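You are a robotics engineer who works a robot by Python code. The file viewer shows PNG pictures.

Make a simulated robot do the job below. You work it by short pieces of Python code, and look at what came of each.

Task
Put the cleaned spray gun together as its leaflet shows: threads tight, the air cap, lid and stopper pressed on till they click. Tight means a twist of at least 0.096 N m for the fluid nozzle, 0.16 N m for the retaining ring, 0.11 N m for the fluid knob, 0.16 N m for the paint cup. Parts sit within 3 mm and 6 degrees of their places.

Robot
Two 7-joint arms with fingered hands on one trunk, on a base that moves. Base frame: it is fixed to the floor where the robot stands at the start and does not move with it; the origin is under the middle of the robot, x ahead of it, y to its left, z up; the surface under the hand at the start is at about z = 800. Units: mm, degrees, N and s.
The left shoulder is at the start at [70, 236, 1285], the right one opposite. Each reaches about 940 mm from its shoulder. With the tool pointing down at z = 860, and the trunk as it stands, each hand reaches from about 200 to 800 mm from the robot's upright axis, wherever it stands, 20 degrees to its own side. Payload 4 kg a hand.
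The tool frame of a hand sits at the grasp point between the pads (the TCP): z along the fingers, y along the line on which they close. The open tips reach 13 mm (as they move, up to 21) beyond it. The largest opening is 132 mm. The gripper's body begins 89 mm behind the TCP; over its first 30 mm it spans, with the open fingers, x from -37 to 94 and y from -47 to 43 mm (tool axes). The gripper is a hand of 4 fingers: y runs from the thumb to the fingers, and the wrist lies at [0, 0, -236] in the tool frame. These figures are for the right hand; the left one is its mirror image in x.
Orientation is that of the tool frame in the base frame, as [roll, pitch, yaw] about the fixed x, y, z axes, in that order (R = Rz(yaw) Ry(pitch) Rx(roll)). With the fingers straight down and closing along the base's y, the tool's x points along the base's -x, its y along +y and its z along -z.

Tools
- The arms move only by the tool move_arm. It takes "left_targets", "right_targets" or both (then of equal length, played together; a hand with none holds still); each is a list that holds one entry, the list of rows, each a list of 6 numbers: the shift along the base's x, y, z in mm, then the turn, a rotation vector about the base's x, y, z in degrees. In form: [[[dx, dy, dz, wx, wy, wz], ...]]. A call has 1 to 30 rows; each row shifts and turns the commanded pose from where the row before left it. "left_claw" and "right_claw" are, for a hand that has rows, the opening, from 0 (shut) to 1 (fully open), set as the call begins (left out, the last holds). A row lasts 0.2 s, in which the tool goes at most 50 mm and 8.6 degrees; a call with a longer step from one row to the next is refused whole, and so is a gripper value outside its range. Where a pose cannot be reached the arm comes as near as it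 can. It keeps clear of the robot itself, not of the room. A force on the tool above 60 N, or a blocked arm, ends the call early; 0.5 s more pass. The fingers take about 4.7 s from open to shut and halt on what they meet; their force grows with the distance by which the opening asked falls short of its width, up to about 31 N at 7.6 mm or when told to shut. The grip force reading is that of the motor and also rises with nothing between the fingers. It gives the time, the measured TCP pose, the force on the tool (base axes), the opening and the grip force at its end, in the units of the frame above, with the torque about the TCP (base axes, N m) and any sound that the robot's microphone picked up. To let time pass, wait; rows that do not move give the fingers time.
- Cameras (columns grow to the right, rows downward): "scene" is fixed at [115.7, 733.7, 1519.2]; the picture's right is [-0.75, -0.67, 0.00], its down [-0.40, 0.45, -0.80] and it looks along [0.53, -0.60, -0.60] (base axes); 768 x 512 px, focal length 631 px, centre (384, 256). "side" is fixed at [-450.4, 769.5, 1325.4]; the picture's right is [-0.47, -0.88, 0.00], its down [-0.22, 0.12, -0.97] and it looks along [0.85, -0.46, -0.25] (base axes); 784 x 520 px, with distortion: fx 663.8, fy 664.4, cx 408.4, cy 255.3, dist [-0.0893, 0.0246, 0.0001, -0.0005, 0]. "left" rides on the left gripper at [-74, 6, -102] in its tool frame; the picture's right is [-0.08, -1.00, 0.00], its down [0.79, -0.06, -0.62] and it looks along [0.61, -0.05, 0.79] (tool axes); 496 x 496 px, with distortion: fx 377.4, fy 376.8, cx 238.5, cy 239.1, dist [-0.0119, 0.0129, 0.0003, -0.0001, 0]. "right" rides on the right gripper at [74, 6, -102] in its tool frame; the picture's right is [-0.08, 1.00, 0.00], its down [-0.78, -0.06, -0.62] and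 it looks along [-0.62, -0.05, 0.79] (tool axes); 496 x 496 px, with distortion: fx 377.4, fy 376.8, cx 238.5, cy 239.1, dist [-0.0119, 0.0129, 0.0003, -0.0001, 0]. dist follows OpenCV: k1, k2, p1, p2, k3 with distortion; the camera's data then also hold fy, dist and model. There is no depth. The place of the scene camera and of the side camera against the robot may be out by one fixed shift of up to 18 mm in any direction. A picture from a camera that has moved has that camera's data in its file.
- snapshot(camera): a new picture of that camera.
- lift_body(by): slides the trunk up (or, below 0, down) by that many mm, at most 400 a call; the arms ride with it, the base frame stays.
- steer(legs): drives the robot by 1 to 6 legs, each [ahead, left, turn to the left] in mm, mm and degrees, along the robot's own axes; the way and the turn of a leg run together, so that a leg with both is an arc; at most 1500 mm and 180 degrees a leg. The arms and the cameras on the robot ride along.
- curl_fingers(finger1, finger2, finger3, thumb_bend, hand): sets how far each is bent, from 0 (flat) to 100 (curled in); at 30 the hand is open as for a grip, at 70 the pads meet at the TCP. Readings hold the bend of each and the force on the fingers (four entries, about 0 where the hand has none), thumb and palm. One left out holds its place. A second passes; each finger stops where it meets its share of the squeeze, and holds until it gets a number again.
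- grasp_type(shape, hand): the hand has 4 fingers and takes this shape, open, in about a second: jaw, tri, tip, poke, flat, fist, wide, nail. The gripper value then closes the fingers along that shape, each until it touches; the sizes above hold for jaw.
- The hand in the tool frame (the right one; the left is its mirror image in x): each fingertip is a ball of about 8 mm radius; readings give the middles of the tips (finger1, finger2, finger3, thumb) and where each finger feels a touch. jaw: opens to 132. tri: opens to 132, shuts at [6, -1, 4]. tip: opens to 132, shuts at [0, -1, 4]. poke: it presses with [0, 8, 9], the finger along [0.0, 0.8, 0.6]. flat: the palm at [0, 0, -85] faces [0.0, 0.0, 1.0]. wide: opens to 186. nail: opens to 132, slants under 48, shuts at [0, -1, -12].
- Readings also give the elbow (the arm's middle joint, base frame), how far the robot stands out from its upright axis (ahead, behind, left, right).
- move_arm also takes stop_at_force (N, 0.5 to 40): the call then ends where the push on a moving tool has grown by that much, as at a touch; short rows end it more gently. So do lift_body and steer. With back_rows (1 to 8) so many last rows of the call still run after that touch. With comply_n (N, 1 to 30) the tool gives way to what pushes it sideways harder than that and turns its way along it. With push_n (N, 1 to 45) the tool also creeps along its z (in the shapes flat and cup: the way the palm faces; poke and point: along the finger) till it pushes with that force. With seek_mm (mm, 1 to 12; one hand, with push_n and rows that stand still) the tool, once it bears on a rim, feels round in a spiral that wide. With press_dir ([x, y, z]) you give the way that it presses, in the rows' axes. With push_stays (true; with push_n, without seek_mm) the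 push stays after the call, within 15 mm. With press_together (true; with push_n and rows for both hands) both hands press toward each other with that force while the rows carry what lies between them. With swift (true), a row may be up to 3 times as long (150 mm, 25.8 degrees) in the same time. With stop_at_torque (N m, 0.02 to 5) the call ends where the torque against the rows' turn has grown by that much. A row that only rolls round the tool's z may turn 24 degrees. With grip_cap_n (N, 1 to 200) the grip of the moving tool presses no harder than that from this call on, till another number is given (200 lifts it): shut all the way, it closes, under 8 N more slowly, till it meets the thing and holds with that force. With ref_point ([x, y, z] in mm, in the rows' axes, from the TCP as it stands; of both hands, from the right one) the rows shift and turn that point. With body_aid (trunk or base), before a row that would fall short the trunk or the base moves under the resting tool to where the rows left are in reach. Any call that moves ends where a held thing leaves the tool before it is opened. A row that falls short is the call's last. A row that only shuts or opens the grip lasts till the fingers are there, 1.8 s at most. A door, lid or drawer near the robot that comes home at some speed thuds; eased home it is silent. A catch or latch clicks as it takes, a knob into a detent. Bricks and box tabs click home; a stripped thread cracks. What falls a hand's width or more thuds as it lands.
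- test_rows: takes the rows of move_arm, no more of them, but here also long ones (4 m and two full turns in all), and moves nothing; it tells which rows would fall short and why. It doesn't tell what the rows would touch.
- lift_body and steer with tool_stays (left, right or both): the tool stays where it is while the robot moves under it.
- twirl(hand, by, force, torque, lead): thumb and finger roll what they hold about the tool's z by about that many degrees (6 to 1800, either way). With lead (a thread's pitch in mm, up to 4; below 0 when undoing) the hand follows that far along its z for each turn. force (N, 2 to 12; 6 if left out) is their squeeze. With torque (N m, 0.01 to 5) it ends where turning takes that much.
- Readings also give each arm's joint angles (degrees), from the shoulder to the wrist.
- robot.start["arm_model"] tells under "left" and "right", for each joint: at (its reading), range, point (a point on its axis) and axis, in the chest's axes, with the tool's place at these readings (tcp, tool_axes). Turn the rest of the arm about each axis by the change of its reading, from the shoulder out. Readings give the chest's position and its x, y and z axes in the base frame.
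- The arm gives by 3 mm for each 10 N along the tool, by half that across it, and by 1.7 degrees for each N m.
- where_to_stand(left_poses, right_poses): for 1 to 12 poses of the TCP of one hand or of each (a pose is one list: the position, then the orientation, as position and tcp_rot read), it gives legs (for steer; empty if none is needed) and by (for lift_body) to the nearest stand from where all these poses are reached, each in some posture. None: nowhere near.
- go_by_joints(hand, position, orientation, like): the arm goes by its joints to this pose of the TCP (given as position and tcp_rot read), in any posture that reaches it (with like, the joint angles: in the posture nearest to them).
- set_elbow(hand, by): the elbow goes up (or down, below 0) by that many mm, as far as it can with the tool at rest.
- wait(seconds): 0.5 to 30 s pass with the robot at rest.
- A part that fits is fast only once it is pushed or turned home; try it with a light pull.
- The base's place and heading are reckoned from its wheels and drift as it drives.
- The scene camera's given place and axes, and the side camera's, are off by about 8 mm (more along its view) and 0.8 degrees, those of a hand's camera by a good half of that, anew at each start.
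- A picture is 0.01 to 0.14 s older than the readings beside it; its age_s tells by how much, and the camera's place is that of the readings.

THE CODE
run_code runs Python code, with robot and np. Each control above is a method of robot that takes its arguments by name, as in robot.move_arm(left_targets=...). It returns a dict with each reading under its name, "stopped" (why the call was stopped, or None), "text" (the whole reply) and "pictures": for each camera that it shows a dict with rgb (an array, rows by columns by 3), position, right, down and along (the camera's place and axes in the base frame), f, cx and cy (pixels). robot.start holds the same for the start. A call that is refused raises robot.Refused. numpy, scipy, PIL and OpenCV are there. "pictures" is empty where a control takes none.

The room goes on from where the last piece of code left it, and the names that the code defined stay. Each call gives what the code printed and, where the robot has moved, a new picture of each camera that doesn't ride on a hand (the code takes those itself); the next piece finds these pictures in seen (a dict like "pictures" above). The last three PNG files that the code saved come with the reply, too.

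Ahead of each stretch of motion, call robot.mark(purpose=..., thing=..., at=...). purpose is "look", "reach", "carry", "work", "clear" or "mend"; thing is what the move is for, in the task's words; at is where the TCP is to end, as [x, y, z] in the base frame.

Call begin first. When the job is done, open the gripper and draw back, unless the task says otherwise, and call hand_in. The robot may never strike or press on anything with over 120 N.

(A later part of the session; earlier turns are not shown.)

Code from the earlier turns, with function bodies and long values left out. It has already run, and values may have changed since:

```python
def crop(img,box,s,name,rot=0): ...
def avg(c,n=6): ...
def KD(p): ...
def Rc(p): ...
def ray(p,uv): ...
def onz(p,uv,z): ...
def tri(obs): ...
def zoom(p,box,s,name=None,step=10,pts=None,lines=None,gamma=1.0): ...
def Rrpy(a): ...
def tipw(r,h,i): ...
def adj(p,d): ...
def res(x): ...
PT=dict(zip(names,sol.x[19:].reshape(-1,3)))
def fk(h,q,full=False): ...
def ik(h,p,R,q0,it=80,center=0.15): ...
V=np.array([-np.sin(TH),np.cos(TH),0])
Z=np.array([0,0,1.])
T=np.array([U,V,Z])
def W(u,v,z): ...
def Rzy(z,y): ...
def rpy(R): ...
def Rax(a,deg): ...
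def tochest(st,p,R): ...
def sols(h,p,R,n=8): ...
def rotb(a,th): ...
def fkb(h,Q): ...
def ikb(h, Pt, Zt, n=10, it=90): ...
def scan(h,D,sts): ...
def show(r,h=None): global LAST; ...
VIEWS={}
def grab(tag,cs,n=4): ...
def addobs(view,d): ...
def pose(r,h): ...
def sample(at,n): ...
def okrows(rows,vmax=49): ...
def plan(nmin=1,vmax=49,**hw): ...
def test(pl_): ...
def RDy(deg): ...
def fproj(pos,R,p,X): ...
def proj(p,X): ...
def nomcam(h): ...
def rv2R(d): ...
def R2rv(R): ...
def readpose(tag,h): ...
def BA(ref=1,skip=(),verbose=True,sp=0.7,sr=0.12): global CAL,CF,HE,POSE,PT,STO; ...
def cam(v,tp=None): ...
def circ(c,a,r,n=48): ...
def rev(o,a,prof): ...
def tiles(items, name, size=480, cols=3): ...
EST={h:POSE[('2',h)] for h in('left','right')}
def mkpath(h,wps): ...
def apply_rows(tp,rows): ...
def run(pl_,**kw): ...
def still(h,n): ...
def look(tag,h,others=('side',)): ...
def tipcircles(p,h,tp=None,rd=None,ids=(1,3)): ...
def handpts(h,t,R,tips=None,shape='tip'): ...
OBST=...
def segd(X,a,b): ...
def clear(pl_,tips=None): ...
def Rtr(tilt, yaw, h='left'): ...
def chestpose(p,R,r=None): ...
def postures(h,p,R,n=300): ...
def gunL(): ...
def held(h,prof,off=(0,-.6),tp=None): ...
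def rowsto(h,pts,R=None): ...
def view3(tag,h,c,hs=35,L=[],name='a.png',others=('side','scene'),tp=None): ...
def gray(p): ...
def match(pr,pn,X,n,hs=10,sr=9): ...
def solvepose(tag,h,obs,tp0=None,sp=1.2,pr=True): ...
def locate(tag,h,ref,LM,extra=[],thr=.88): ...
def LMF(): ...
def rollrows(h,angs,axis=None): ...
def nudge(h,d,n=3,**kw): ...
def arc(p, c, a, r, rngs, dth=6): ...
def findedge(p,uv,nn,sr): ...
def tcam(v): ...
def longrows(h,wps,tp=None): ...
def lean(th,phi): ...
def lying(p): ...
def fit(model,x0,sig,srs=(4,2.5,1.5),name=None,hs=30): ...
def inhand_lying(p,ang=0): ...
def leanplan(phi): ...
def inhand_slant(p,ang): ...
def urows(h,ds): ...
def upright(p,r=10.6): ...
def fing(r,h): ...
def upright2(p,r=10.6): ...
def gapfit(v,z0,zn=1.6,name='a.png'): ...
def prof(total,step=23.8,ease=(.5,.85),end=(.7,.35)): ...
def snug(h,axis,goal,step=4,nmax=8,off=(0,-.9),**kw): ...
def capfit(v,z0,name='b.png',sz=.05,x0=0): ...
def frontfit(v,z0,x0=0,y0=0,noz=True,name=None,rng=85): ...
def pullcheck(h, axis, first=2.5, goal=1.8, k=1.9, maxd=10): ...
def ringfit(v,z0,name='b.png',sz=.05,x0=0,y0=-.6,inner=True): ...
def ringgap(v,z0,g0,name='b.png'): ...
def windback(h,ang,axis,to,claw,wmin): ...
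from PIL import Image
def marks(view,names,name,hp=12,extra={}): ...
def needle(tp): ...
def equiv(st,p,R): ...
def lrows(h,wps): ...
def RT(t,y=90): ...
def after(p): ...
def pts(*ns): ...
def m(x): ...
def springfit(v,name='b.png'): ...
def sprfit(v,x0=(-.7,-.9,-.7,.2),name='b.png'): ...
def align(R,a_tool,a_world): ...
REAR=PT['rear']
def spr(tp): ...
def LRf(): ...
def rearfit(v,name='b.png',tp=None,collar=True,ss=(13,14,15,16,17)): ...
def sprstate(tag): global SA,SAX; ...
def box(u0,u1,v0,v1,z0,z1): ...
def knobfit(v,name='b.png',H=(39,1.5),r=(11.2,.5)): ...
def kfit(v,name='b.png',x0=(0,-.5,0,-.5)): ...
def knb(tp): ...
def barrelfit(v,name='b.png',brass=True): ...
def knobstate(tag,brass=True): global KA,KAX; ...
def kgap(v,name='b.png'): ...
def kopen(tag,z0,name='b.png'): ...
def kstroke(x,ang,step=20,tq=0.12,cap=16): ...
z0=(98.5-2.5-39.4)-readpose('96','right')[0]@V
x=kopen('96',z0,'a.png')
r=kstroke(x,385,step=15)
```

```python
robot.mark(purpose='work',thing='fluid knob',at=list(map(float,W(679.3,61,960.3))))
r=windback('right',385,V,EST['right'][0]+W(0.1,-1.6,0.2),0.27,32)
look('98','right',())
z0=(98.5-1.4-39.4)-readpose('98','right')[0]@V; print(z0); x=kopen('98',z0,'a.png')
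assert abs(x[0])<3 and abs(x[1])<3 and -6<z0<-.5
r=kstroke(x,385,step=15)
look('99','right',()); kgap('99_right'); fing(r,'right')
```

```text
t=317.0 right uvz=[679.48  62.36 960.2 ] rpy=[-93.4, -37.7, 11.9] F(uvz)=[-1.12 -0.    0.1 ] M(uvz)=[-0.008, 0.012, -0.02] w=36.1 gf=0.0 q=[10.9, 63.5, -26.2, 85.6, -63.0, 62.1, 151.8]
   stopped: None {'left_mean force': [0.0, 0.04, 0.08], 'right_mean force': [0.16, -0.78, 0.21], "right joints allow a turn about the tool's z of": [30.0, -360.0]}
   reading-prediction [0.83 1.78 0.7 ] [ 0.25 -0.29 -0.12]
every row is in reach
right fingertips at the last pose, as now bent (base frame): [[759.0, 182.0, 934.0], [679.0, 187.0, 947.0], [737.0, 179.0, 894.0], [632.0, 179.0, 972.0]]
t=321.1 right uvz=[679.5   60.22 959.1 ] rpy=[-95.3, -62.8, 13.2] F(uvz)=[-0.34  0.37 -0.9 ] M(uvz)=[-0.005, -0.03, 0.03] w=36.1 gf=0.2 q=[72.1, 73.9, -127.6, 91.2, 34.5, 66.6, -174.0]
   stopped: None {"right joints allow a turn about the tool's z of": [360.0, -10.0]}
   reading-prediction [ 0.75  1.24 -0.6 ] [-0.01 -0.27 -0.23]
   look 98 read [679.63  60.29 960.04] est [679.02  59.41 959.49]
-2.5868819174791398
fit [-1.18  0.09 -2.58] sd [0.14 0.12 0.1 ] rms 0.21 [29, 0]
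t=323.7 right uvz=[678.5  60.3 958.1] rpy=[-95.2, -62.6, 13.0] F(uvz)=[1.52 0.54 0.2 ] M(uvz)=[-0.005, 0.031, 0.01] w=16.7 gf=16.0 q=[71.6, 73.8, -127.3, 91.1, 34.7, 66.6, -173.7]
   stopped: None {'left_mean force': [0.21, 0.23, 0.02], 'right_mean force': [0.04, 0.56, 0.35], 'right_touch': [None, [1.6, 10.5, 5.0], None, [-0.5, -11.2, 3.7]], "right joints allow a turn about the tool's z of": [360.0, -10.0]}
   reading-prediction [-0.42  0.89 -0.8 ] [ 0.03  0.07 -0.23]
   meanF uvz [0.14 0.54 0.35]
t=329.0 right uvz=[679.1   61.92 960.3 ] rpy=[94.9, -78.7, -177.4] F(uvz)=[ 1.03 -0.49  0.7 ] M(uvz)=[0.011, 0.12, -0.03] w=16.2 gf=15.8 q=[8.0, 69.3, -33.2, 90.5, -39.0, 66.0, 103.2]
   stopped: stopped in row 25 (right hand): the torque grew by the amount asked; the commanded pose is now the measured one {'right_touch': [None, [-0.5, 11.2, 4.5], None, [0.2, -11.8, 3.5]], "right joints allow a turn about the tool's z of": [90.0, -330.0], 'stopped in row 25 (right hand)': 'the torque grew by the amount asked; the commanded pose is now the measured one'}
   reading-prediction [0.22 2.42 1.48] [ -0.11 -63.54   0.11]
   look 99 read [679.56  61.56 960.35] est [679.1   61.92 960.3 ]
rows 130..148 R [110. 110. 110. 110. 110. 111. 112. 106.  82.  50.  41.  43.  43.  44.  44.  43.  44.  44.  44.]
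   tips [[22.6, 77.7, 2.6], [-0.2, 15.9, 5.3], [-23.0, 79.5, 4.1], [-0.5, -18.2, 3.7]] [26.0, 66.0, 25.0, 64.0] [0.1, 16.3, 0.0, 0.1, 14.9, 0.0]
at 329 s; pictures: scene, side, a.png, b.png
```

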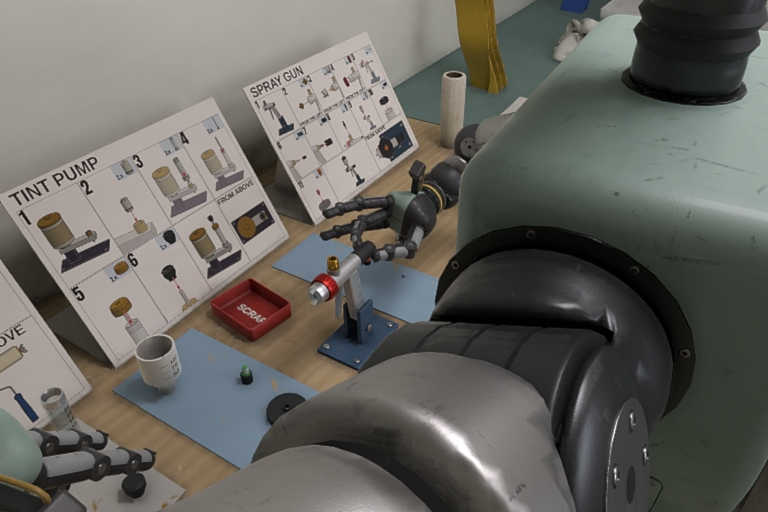

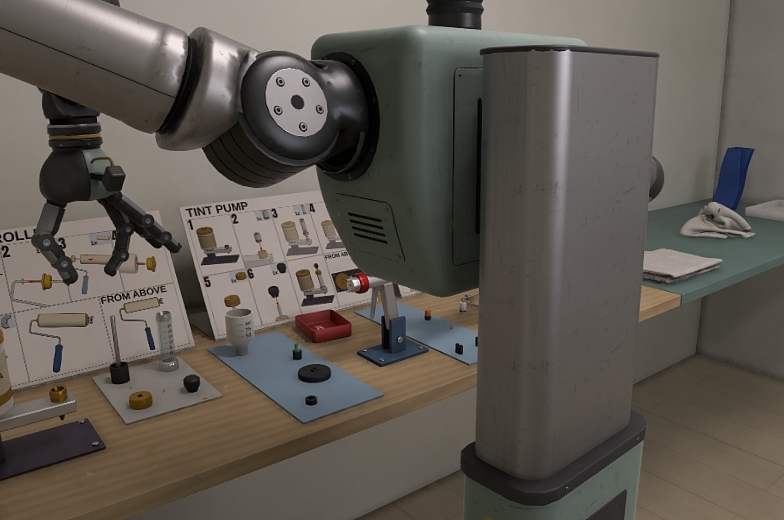

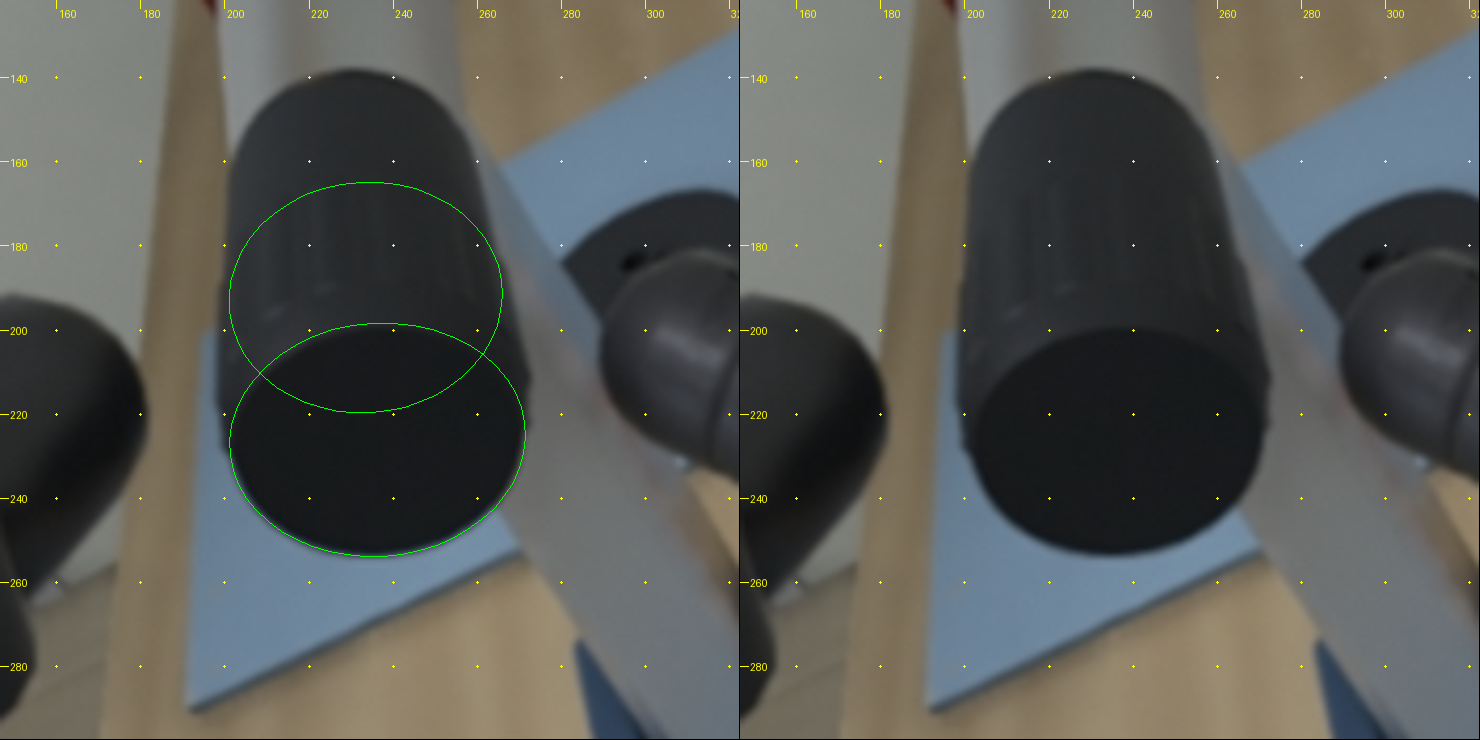

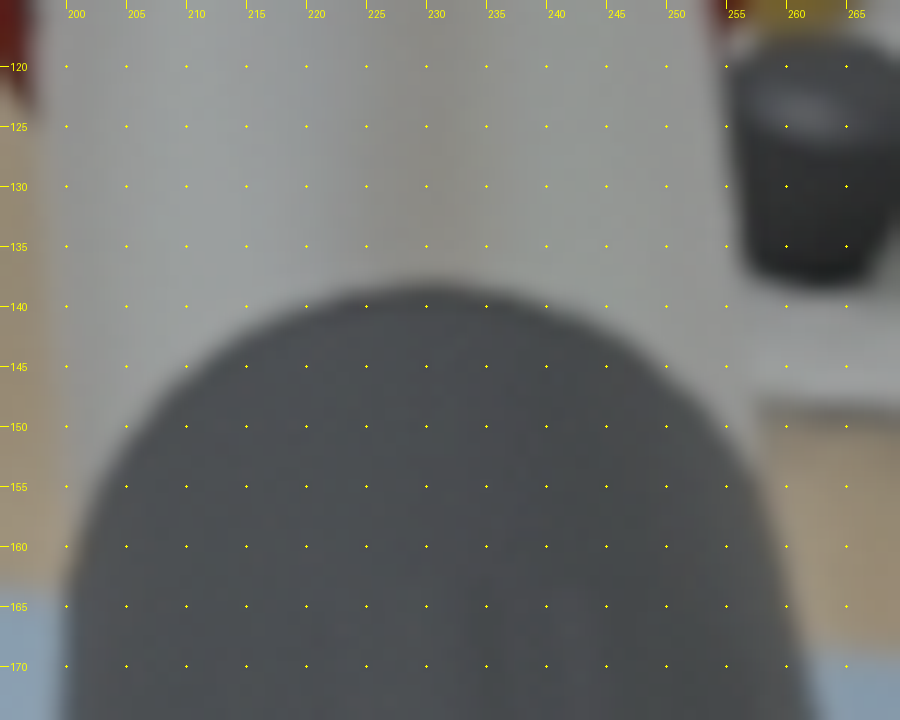

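```python
r=snug('right',V,0.155,step=3.5,nmax=7,off=(-.5,-.3),grip_cap_n=18)
r=robot.wait(seconds=0.5); print({k:v for k,v in r.items() if 'right' in k and ('torque' in k or 'mean' in k)},T@np.array(r['right_ft_torque']),r.get('heard'))
```

```text
t=329.7 turned 3.7 torque 0.005 F=[ 0.43  0.13 -0.9 ] w=16.5 gf=18.0 None None [None, [-0.3, 11.1, 5.0], None, [0.3, -10.9, 3.0]]
  t=330.4 turned 6.5 torque 0.123 F=[ 0.47 -0.8   2.6 ] w=17.0 gf=17.9 None None [None, [0.1, 11.8, 5.9], None, [0.1, -10.7, 3.7]]
  t=331.6 turned 9.5 torque 0.224 F=[ 0.72 -0.54  1.4 ] w=17.0 gf=17.6 stopped in row 2 (right hand): the torque grew by the amount asked; the commanded pose is now the measured one None [None, [-0.8, 11.6, 4.8], None, [1.6, -11.7, 2.4]]
{'right_mean force': [0.5, -0.17, 0.86], 'right_ft_torque': [0.01, -0.23, -0.04]} [-0.03 -0.23 -0.04] None
at 332 s; pictures: scene, side
```

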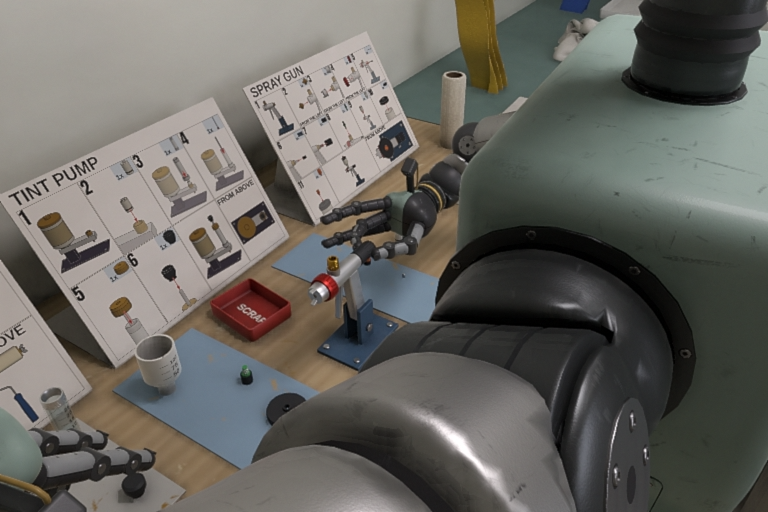

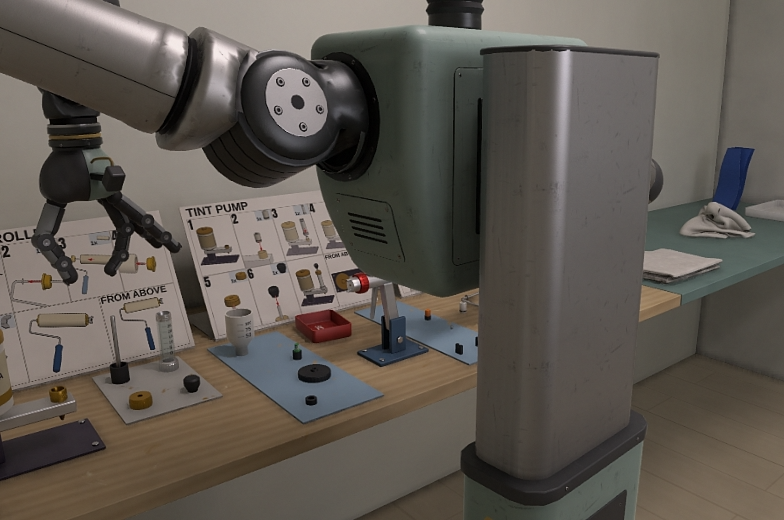

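```python
robot.mark(purpose='clear',thing='fluid knob',at=list(map(float,W(682,28,965))))
r=run(still('right',3),right_claw=0.27)
look('100','right',('scene',))
OBST['tail']=(REAR+5*V,REAR-17*V,13)
FI=PT['filter']; RFI=RDy(15)
wps=[(W(682,30,963),EST['right'][1]),(W(735,45,1005),RT(68,-62)),(W(772,165,1000),RT(30,-20)),(FI+W(3,-8,75),RT(4,10)),(FI+W(0,0,30),RFI)]
pl=plan(right=wps); test(pl); clear(pl)
Image.fromarray(VIEWS['100_right']['rgb']).resize((992,992),Image.LANCZOS).save('b.png')
```

```text
t=333.8 right uvz=[678.74  62.19 959.9 ] rpy=[131.3, -88.1, 146.5] F(uvz)=[ 0.14 -0.33 -0.3 ] M(uvz)=[0.001, -0.051, 0.03] w=37.4 gf=0.0 q=[8.1, 68.5, -31.8, 90.0, -42.8, 65.5, 110.8]
   stopped: None {'left_mean force': [0.19, 0.03, 0.01], 'right_mean force': [0.31, -0.08, 0.34], "right joints allow a turn about the tool's z of": [80.0, -340.0]}
   reading-prediction [-0.2   0.04 -0.1 ] [-0.07  0.32  0.1 ]
   look 100 read [679.61  61.94 959.68] est [678.92  62.16 959.99]
rows 19 every row is in reach
right fingertips at the last pose, as now bent (base frame): [[646.0, 476.0, 872.0], [699.0, 419.0, 858.0], [687.0, 498.0, 875.0], [722.0, 370.0, 860.0]]
right clearance {'barrel': (29, 0), 'grip': (43, 0), 'filter': (23, 18), 'nozzle': (23, 18), 'tail': (9, 0)}
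at 334 s; pictures: scene, side, b.png
```

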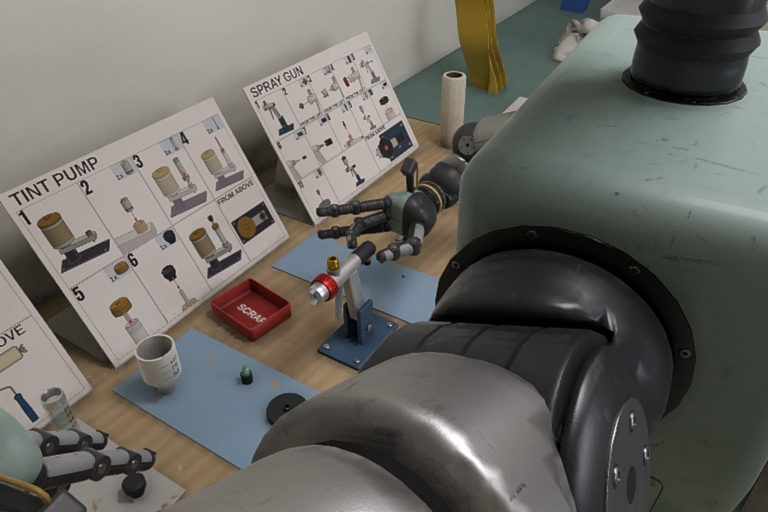

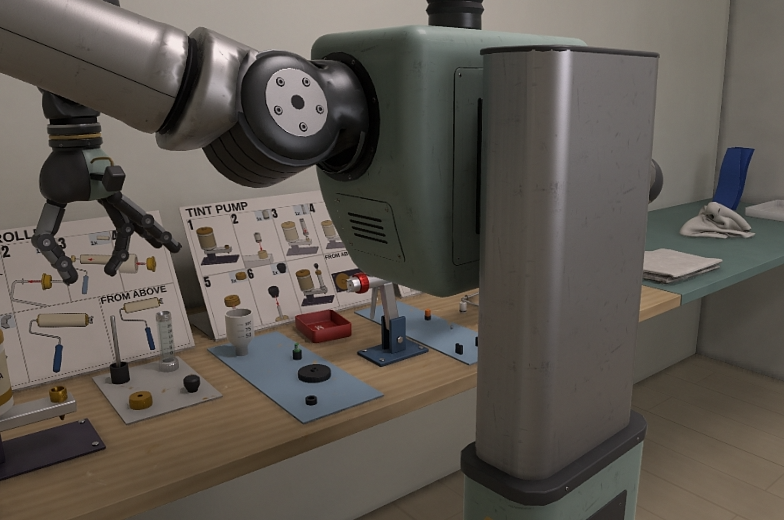

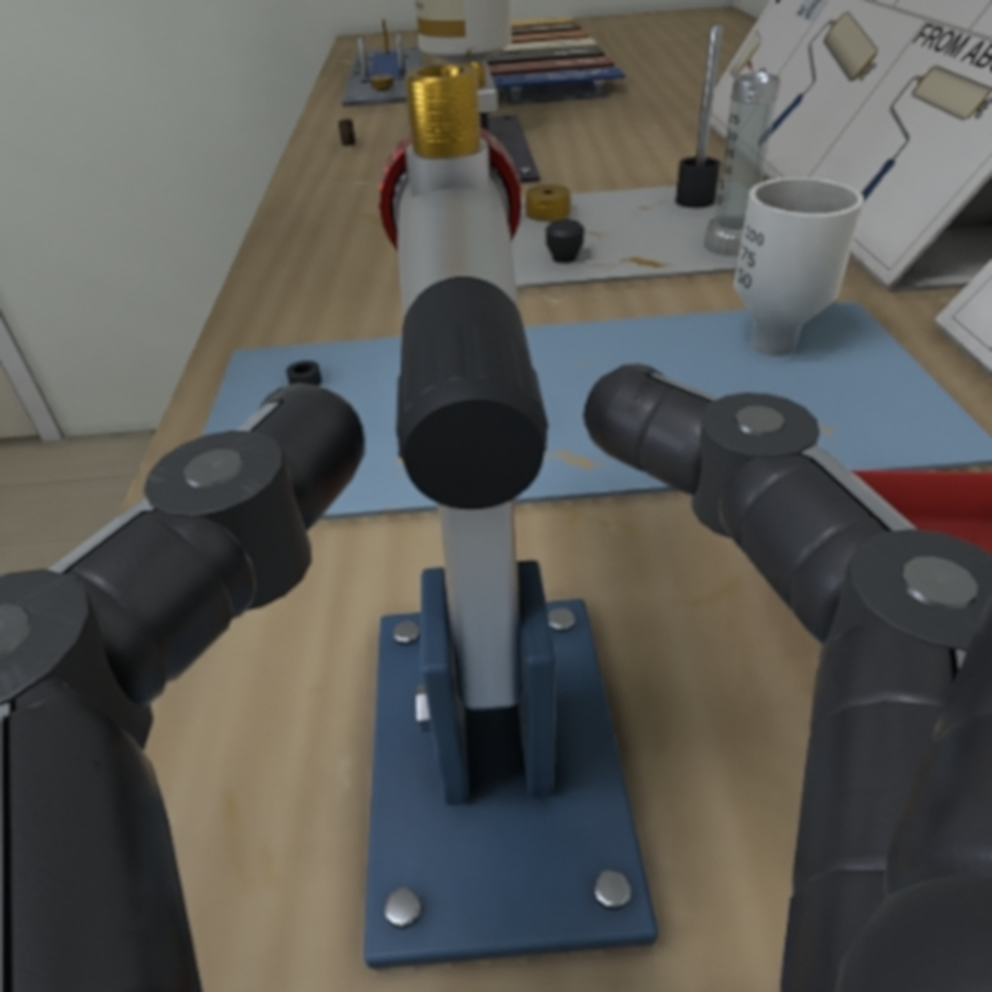

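```python
RFI=RDy(4)
wps=[(W(682,30,963),EST['right'][1]),(W(735,45,1005),RT(68,-64)),(W(772,165,1000),RT(30,-26)),(FI+W(3,-8,75),RT(4,0)),(FI+W(0,0,28),RFI)]
pl=plan(right=wps); test(pl); clear(pl)
robot.mark(purpose='reach',thing='filter',at=list(map(float,FI)))
r=run(pl,right_claw=0.16)
look('101','right',('side','scene'))
tp=readpose('101','right')[:2]; FP=[(0,4.26),(9.75,4.26),(9.75,7.1),(11.5,7.1)]
view3('101','right',FI-12*Z,25,rev(FI,-Z,FP),'a.png')
marks('100_right',['s_nr','s_fr','s_nl','s_fl','lm_nl','inlet','cup'],'b.png',hp=14)
```

```text
rows 18 every row is in reach
right fingertips at the last pose, as now bent (base frame): [[663.0, 487.0, 870.0], [703.0, 421.0, 856.0], [707.0, 500.0, 873.0], [717.0, 368.0, 858.0]]
right clearance {'barrel': (29, 0), 'grip': (43, 0), 'cup': (32, 17), 'filter': (21, 17), 'nozzle': (36, 17), 'tail': (9, 0)}
t=338.5 right uvz=[766.37 264.06 859.1 ] rpy=[179.7, -0.1, -165.9] F(uvz)=[-0.44  0.38  0.4 ] M(uvz)=[0.0, 0.0, -0.03] w=20.8 gf=0.0 q=[89.8, 17.0, -110.6, 87.1, -68.9, 0.9, 70.4]
   stopped: None {"right joints allow a turn about the tool's z of": [100.0, -260.0]}
   reading-prediction [-1.95  0.1  -2.65] [ 0.29  0.12 -0.1 ]
   look 101 read [767.24 263.34 859.25] est [767.64 263.99 860.82]
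s_nr [200.4 451. ]
s_fr [304.4 442. ]
s_nl [202.8 314.1]
s_fl [280.2 308.1]
lm_nl [117.  174.6]
inlet [219.6  34.1]
cup [401.9  97.2]
at 339 s; pictures: scene, side, a.png, b.png
```

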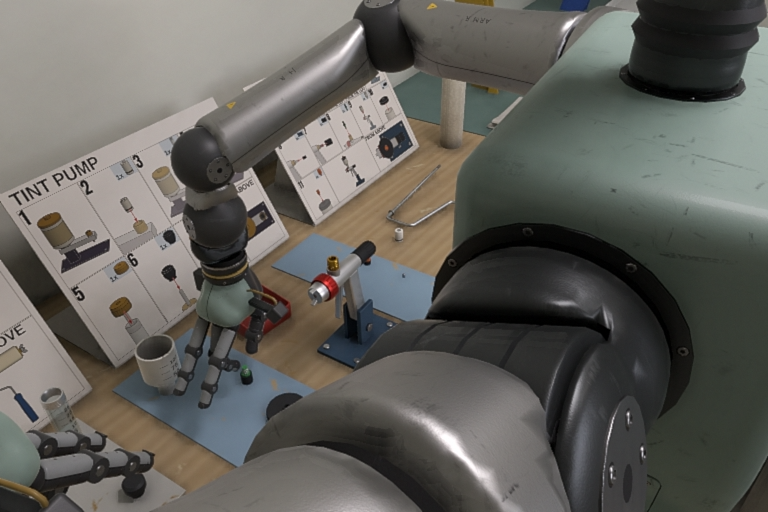

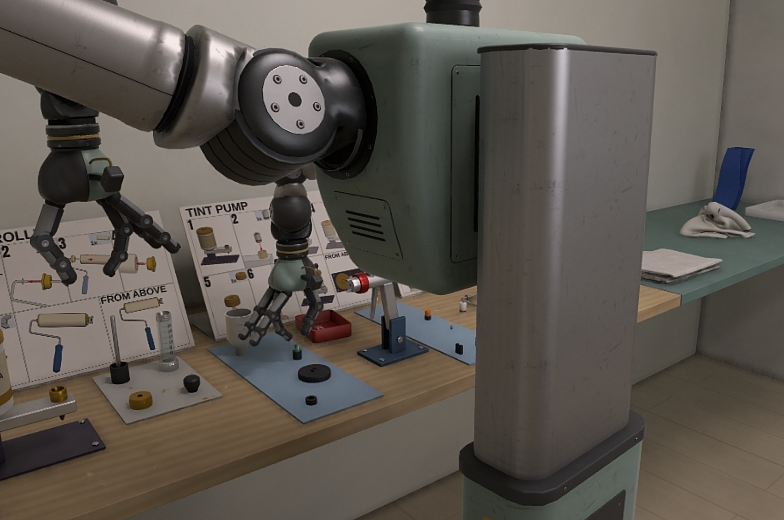

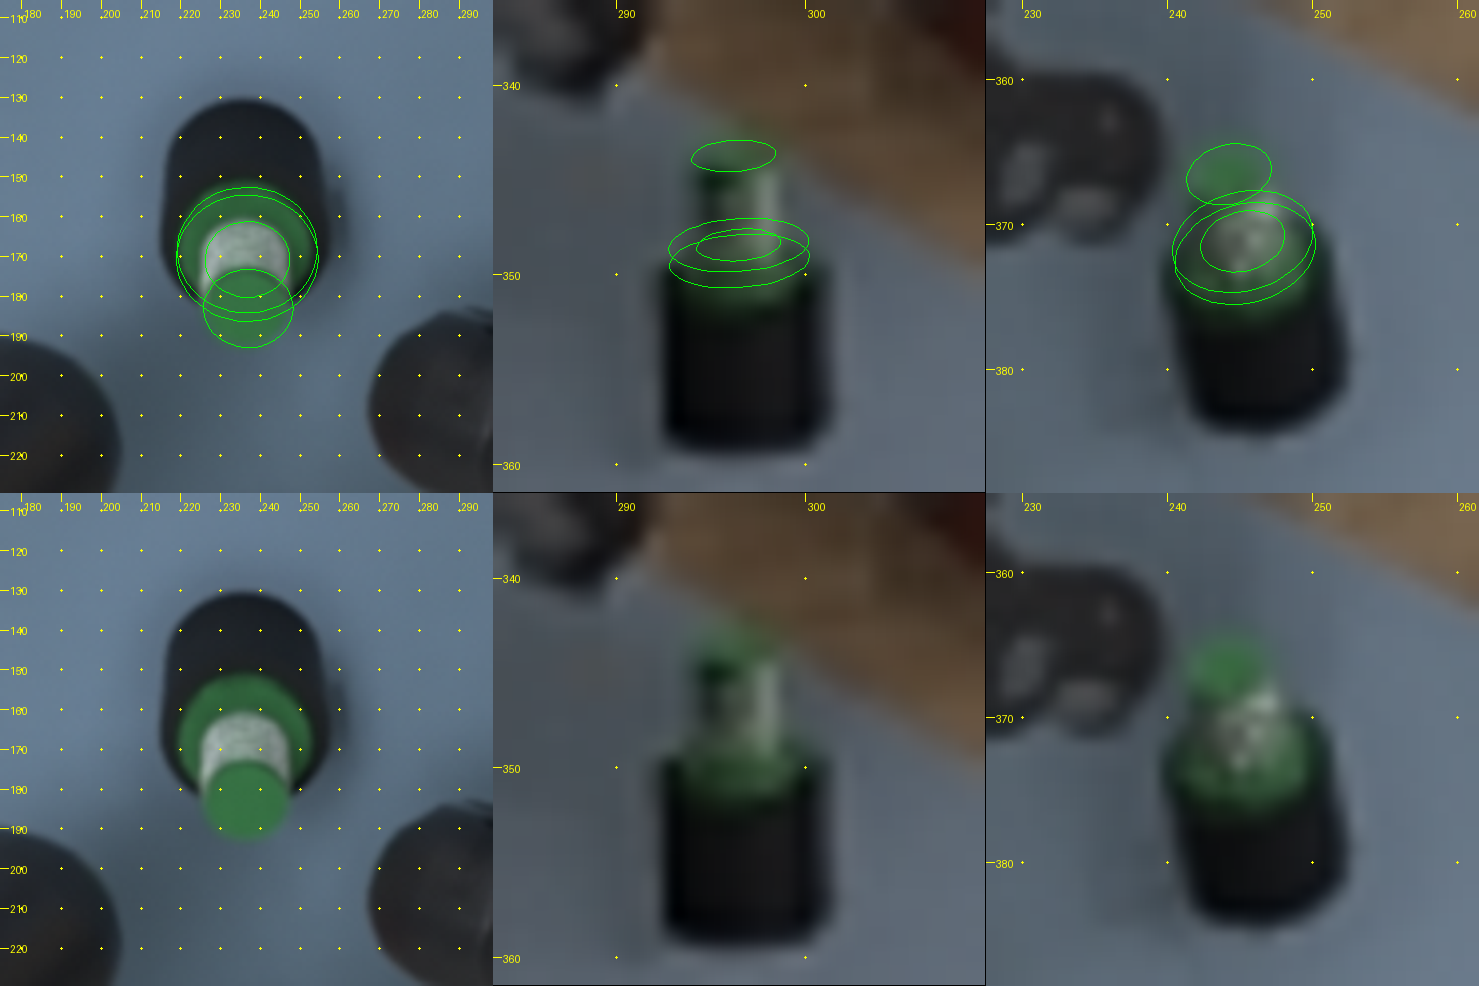

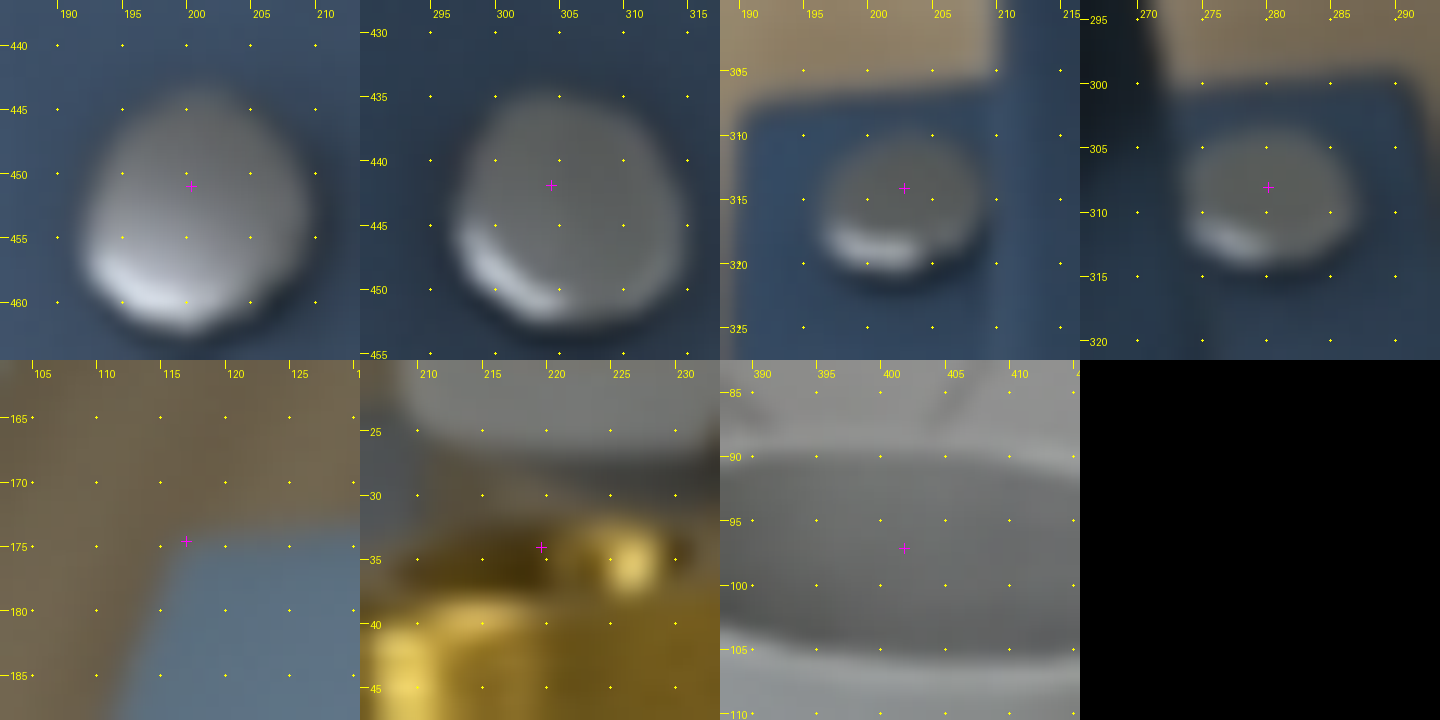

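```python
addobs('100_right',dict(s_nr=(200.7,452.9),s_fr=(305.8,443.5),s_nl=(202.7,315.0),s_fl=(280.3,308.7),lm_nl=(116.5,174.3)))
def filtfit(tag,name='b.png'):
    p=cam(tag+'_right'); t,R=readpose(tag,'right')[:2]; f=T@FI
    def m(x):
        o=W(x[0],x[1],834.1)
        return [(p,o,Z,x[2],[(0,354)]),(p,o-x[3]*Z,Z,x[2],[(-70,70)]),(p,o-x[5]*Z,Z,x[4],[(-80,80)])]
    x=fit(m,[f[0],f[1],4.26,10,6.6,13],[3,3,.2,1,.5,1.5],srs=(5,2.5,1.5),name=name,hs=20)
    print('filter top in tool',R.T@(W(x[0],x[1],834.1)-t)); return x
x=filtfit('101')
G=W(x[0],x[1],834.1)-RFI@np.array([.2,-.4,1.1]); print(T@G)
print(T@EST['right'][0])
pl=plan(nmin=4,right=[(G,RFI)]); r=run(pl)
look('102','right',('side',)); x=filtfit('102')
tp=readpose('102','right')[:2]; tiles([(cam('102_side'),FI,30,tipcircles(cam('102_side'),'right',tp))],'a.png',size=740)
```

```text
fit [767.82 263.66   4.24   9.54   6.37  13.51] sd [0.08 0.07 0.06 0.3  0.2  0.58] rms 0.27 [57, 24, 27]
filter top in tool [-0.64  0.15 25.15]
[767.99 264.07 835.2 ]
[767.64 263.99 860.82]
t=339.8 right uvz=[770.52 262.81 834.9 ] rpy=[-179.8, 0.1, -165.7] F(uvz)=[-0.02 -1.22 -0.3 ] M(uvz)=[-0.019, -0.047, 0.02] w=20.8 gf=0.0 q=[87.4, 15.7, -111.8, 84.0, -67.4, -0.5, 68.9]
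   stopped: None {"right joints allow a turn about the tool's z of": [110.0, -260.0]}
   reading-prediction [ 2.53 -1.27 -0.3 ] [-0.19 -0.11  0.1 ]
   look 102 read [769.92 263.27 834.47] est [768.24 263.95 835.17]
fit [767.72 263.16   4.27   9.74   6.25  13.68] sd [0.08 0.07 0.06 0.24 0.2  0.47] rms 0.28 [53, 24, 25]
filter top in tool [2.2  0.05 0.37]
at 340 s; pictures: scene, side, b.png, a.png
```

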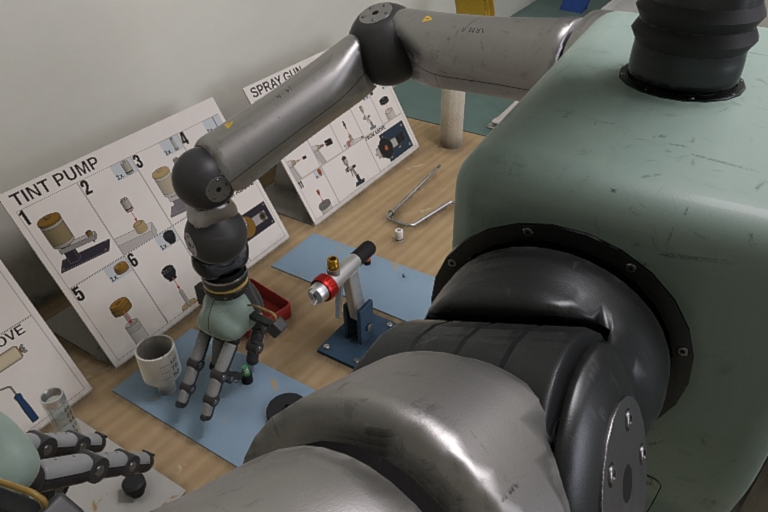

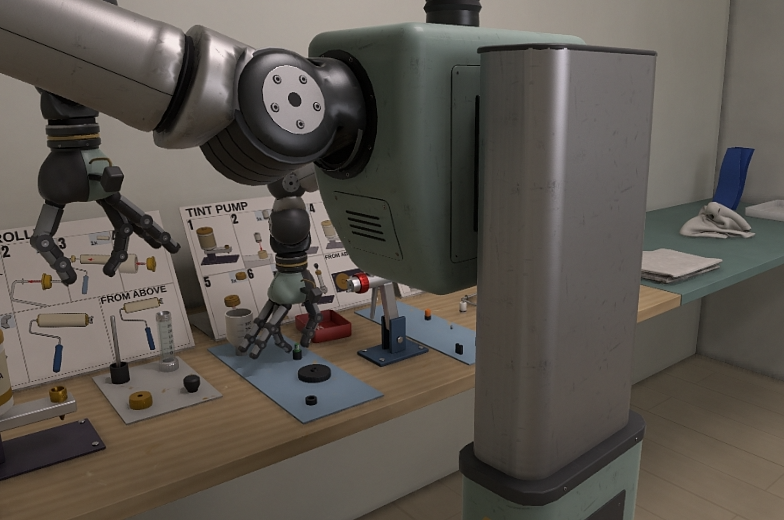

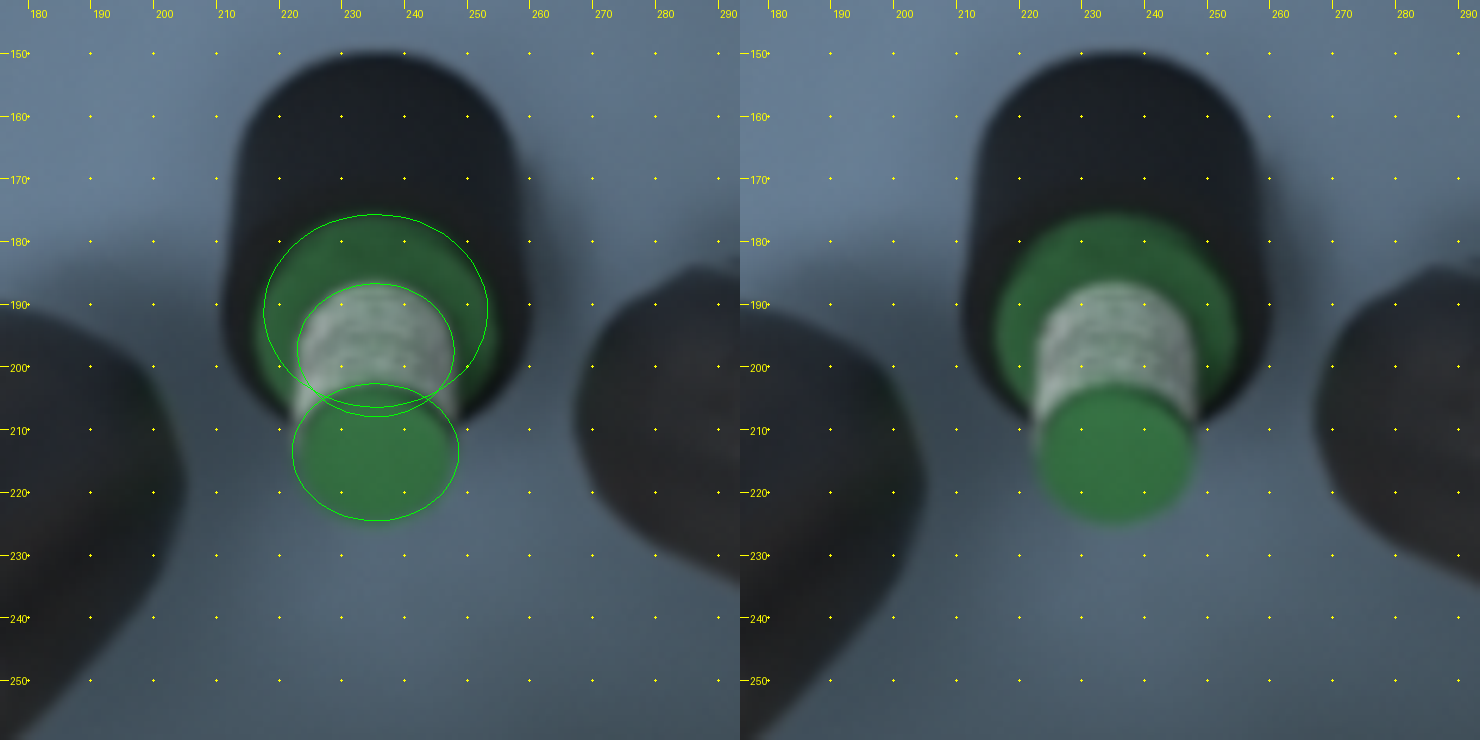

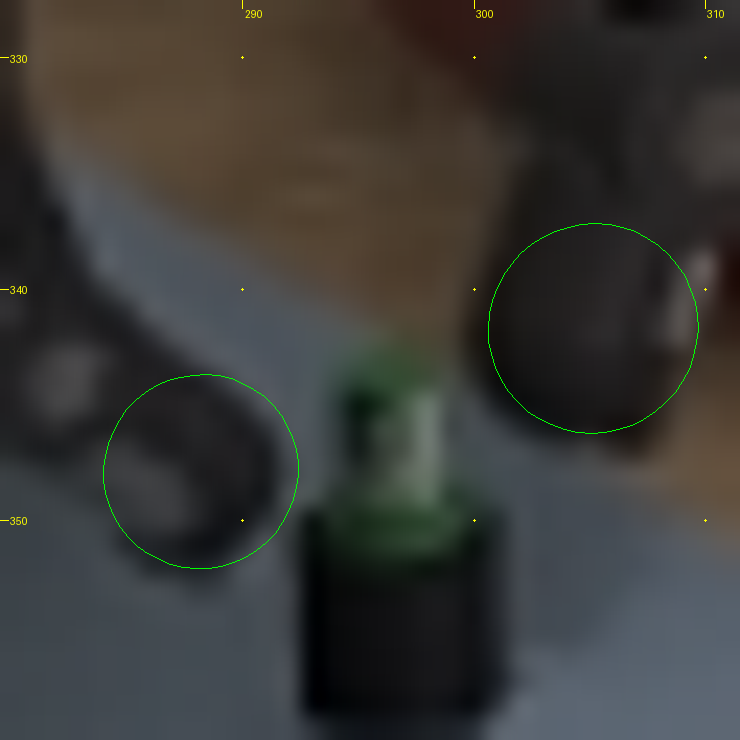

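```python
r=nudge('right',(-1.4,0.2,0.3),n=5,right_claw=0,grip_cap_n=10); fing(r,'right')
look('103','right',('side',)); x=filtfit('103')
```

```text
t=341.5 right uvz=[768.35 264.31 834.3 ] rpy=[-179.8, 0.1, -165.7] F(uvz)=[0.45 0.83 0.  ] M(uvz)=[-0.059, 0.011, 0.0] w=2.9 gf=9.5 q=[87.4, 15.7, -111.7, 84.5, -67.5, -0.7, 69.3]
   stopped: None {'left_mean force': [0.03, 0.08, -0.01], 'right_mean force': [-0.04, -0.28, 0.35], 'right_touch': [None, [0.0, 4.2, 4.4], None, [0.8, -4.1, 4.0]], "right joints allow a turn about the tool's z of": [110.0, -260.0]}
   reading-prediction [ 1.51  0.17 -1.17] [-0.1  -0.06  0.05]
   meanF uvz [-0.09 -0.27  0.35]
   tips [[22.6, 91.8, -3.4], [0.0, 9.1, 4.7], [-23.5, 90.4, -2.6], [-0.5, -11.0, 2.8]] [13.0, 69.0, 14.0, 69.0] [0.1, 9.0, 0.0, 0.0, 9.1, 0.0]
   look 103 read [767.68 264.61 834.13] est [766.99 264.16 835.35]
fit [767.75 264.22   4.33   9.88   6.78  13.13] sd [0.11 0.11 0.08 0.29 0.3  0.64] rms 0.34 [37, 19, 18]
filter top in tool [-0.04 -0.39  0.03]
at 341 s; pictures: scene, side, b.png
```

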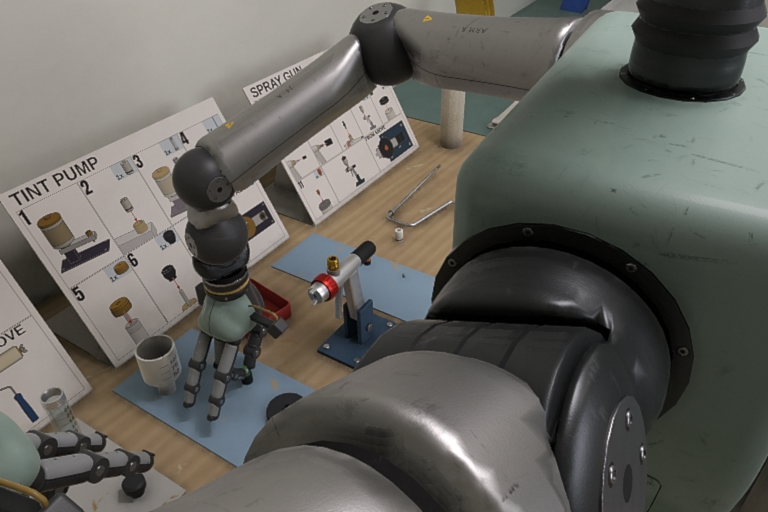

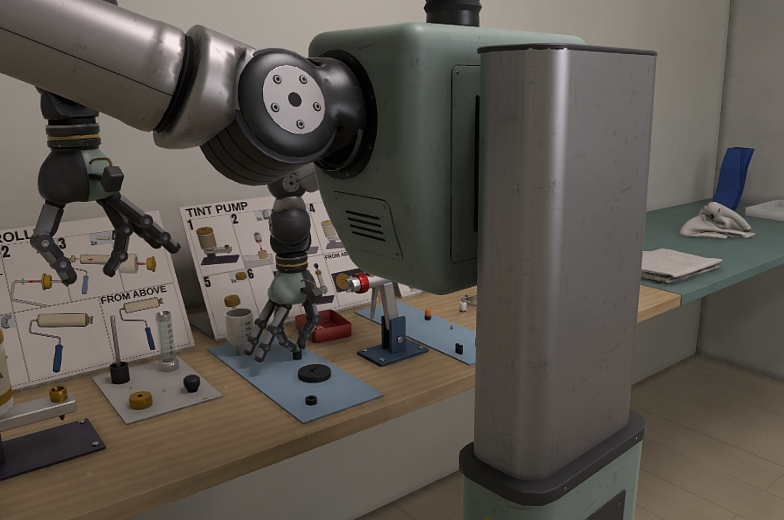

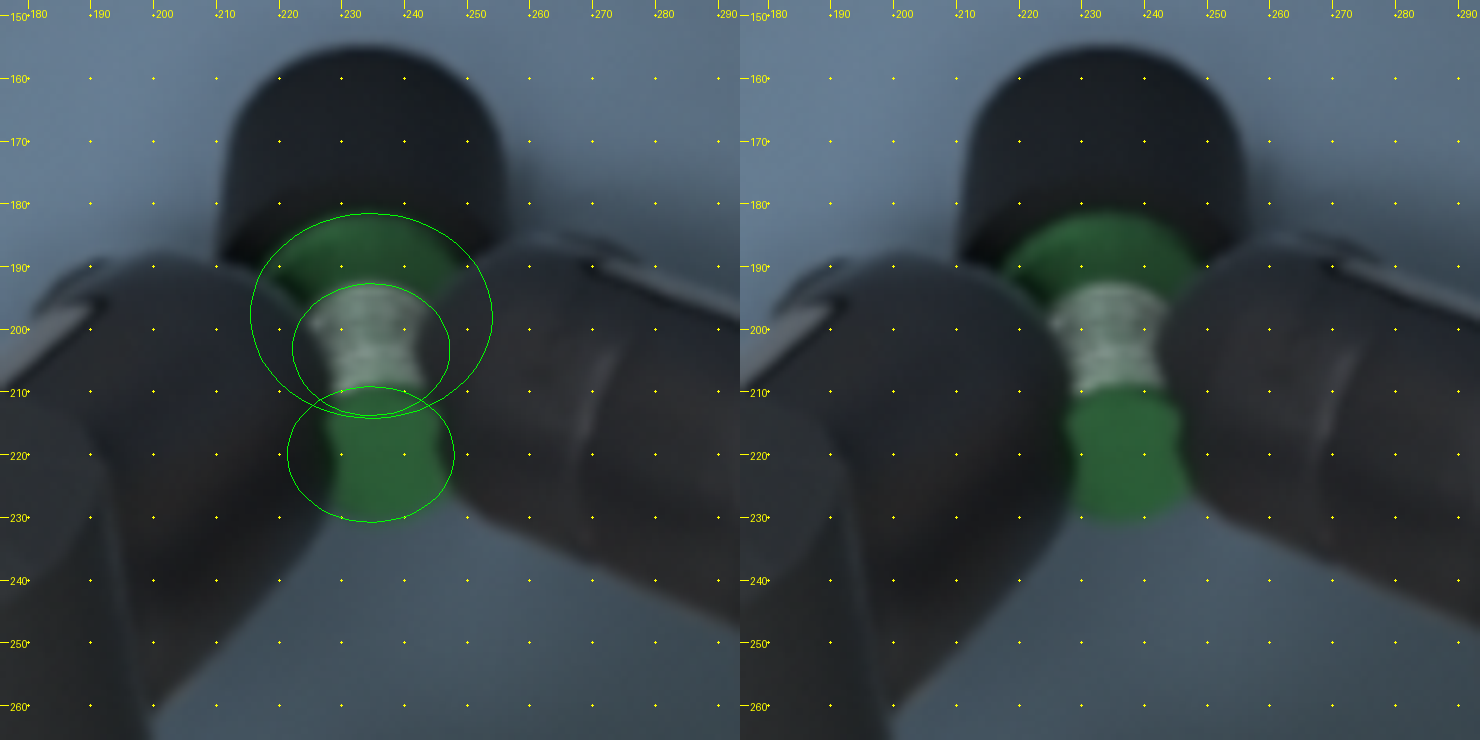

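```python
robot.mark(purpose='carry',thing='filter',at=list(map(float,PT['inlet']+13*Z)))
r=run(urows('right',[(.2,0,2.5),(0,0,4),(0,0,5),(0,0,6),(0,0,8),(0,0,9),(0,0,7)])); fing(r,'right')
look('104','right',('side','scene'))
tp=readpose('104','right')[:2]; FP=[(0,4.26),(9.8,4.26),(9.8,6.6),(13,6.6),(13,4.3),(29,4.3)]
view3('104','right',tp[0]-15*Z,26,held('right',FP,off=(0,-.4),tp=tp),'a.png')
```

```text
t=343.4 right uvz=[768.06 263.25 878.4 ] rpy=[-179.8, 0.1, -165.7] F(uvz)=[-0.16 -0.89  0.4 ] M(uvz)=[-0.01, 0.002, -0.01] w=2.6 gf=10.2 q=[91.1, 17.3, -108.9, 88.3, -71.5, 1.3, 71.2]
   stopped: None {'right_touch': [None, [0.2, 4.5, 5.5], None, [-0.4, -3.5, 4.4]], "right joints allow a turn about the tool's z of": [100.0, -260.0]}
   reading-prediction [ 0.86 -0.91  1.55] [-0.05 -0.03  0.02]
   tips [[22.9, 77.4, 4.3], [0.0, 9.1, 4.7], [-22.2, 77.9, 3.3], [-0.5, -11.0, 2.8]] [27.0, 69.0, 27.0, 69.0] [0.0, 9.1, 0.0, 0.0, 9.2, 0.1]
   look 104 read [767.76 263.02 878.38] est [767.28 264.07 877.01]
at 343 s; pictures: scene, side, a.png
```

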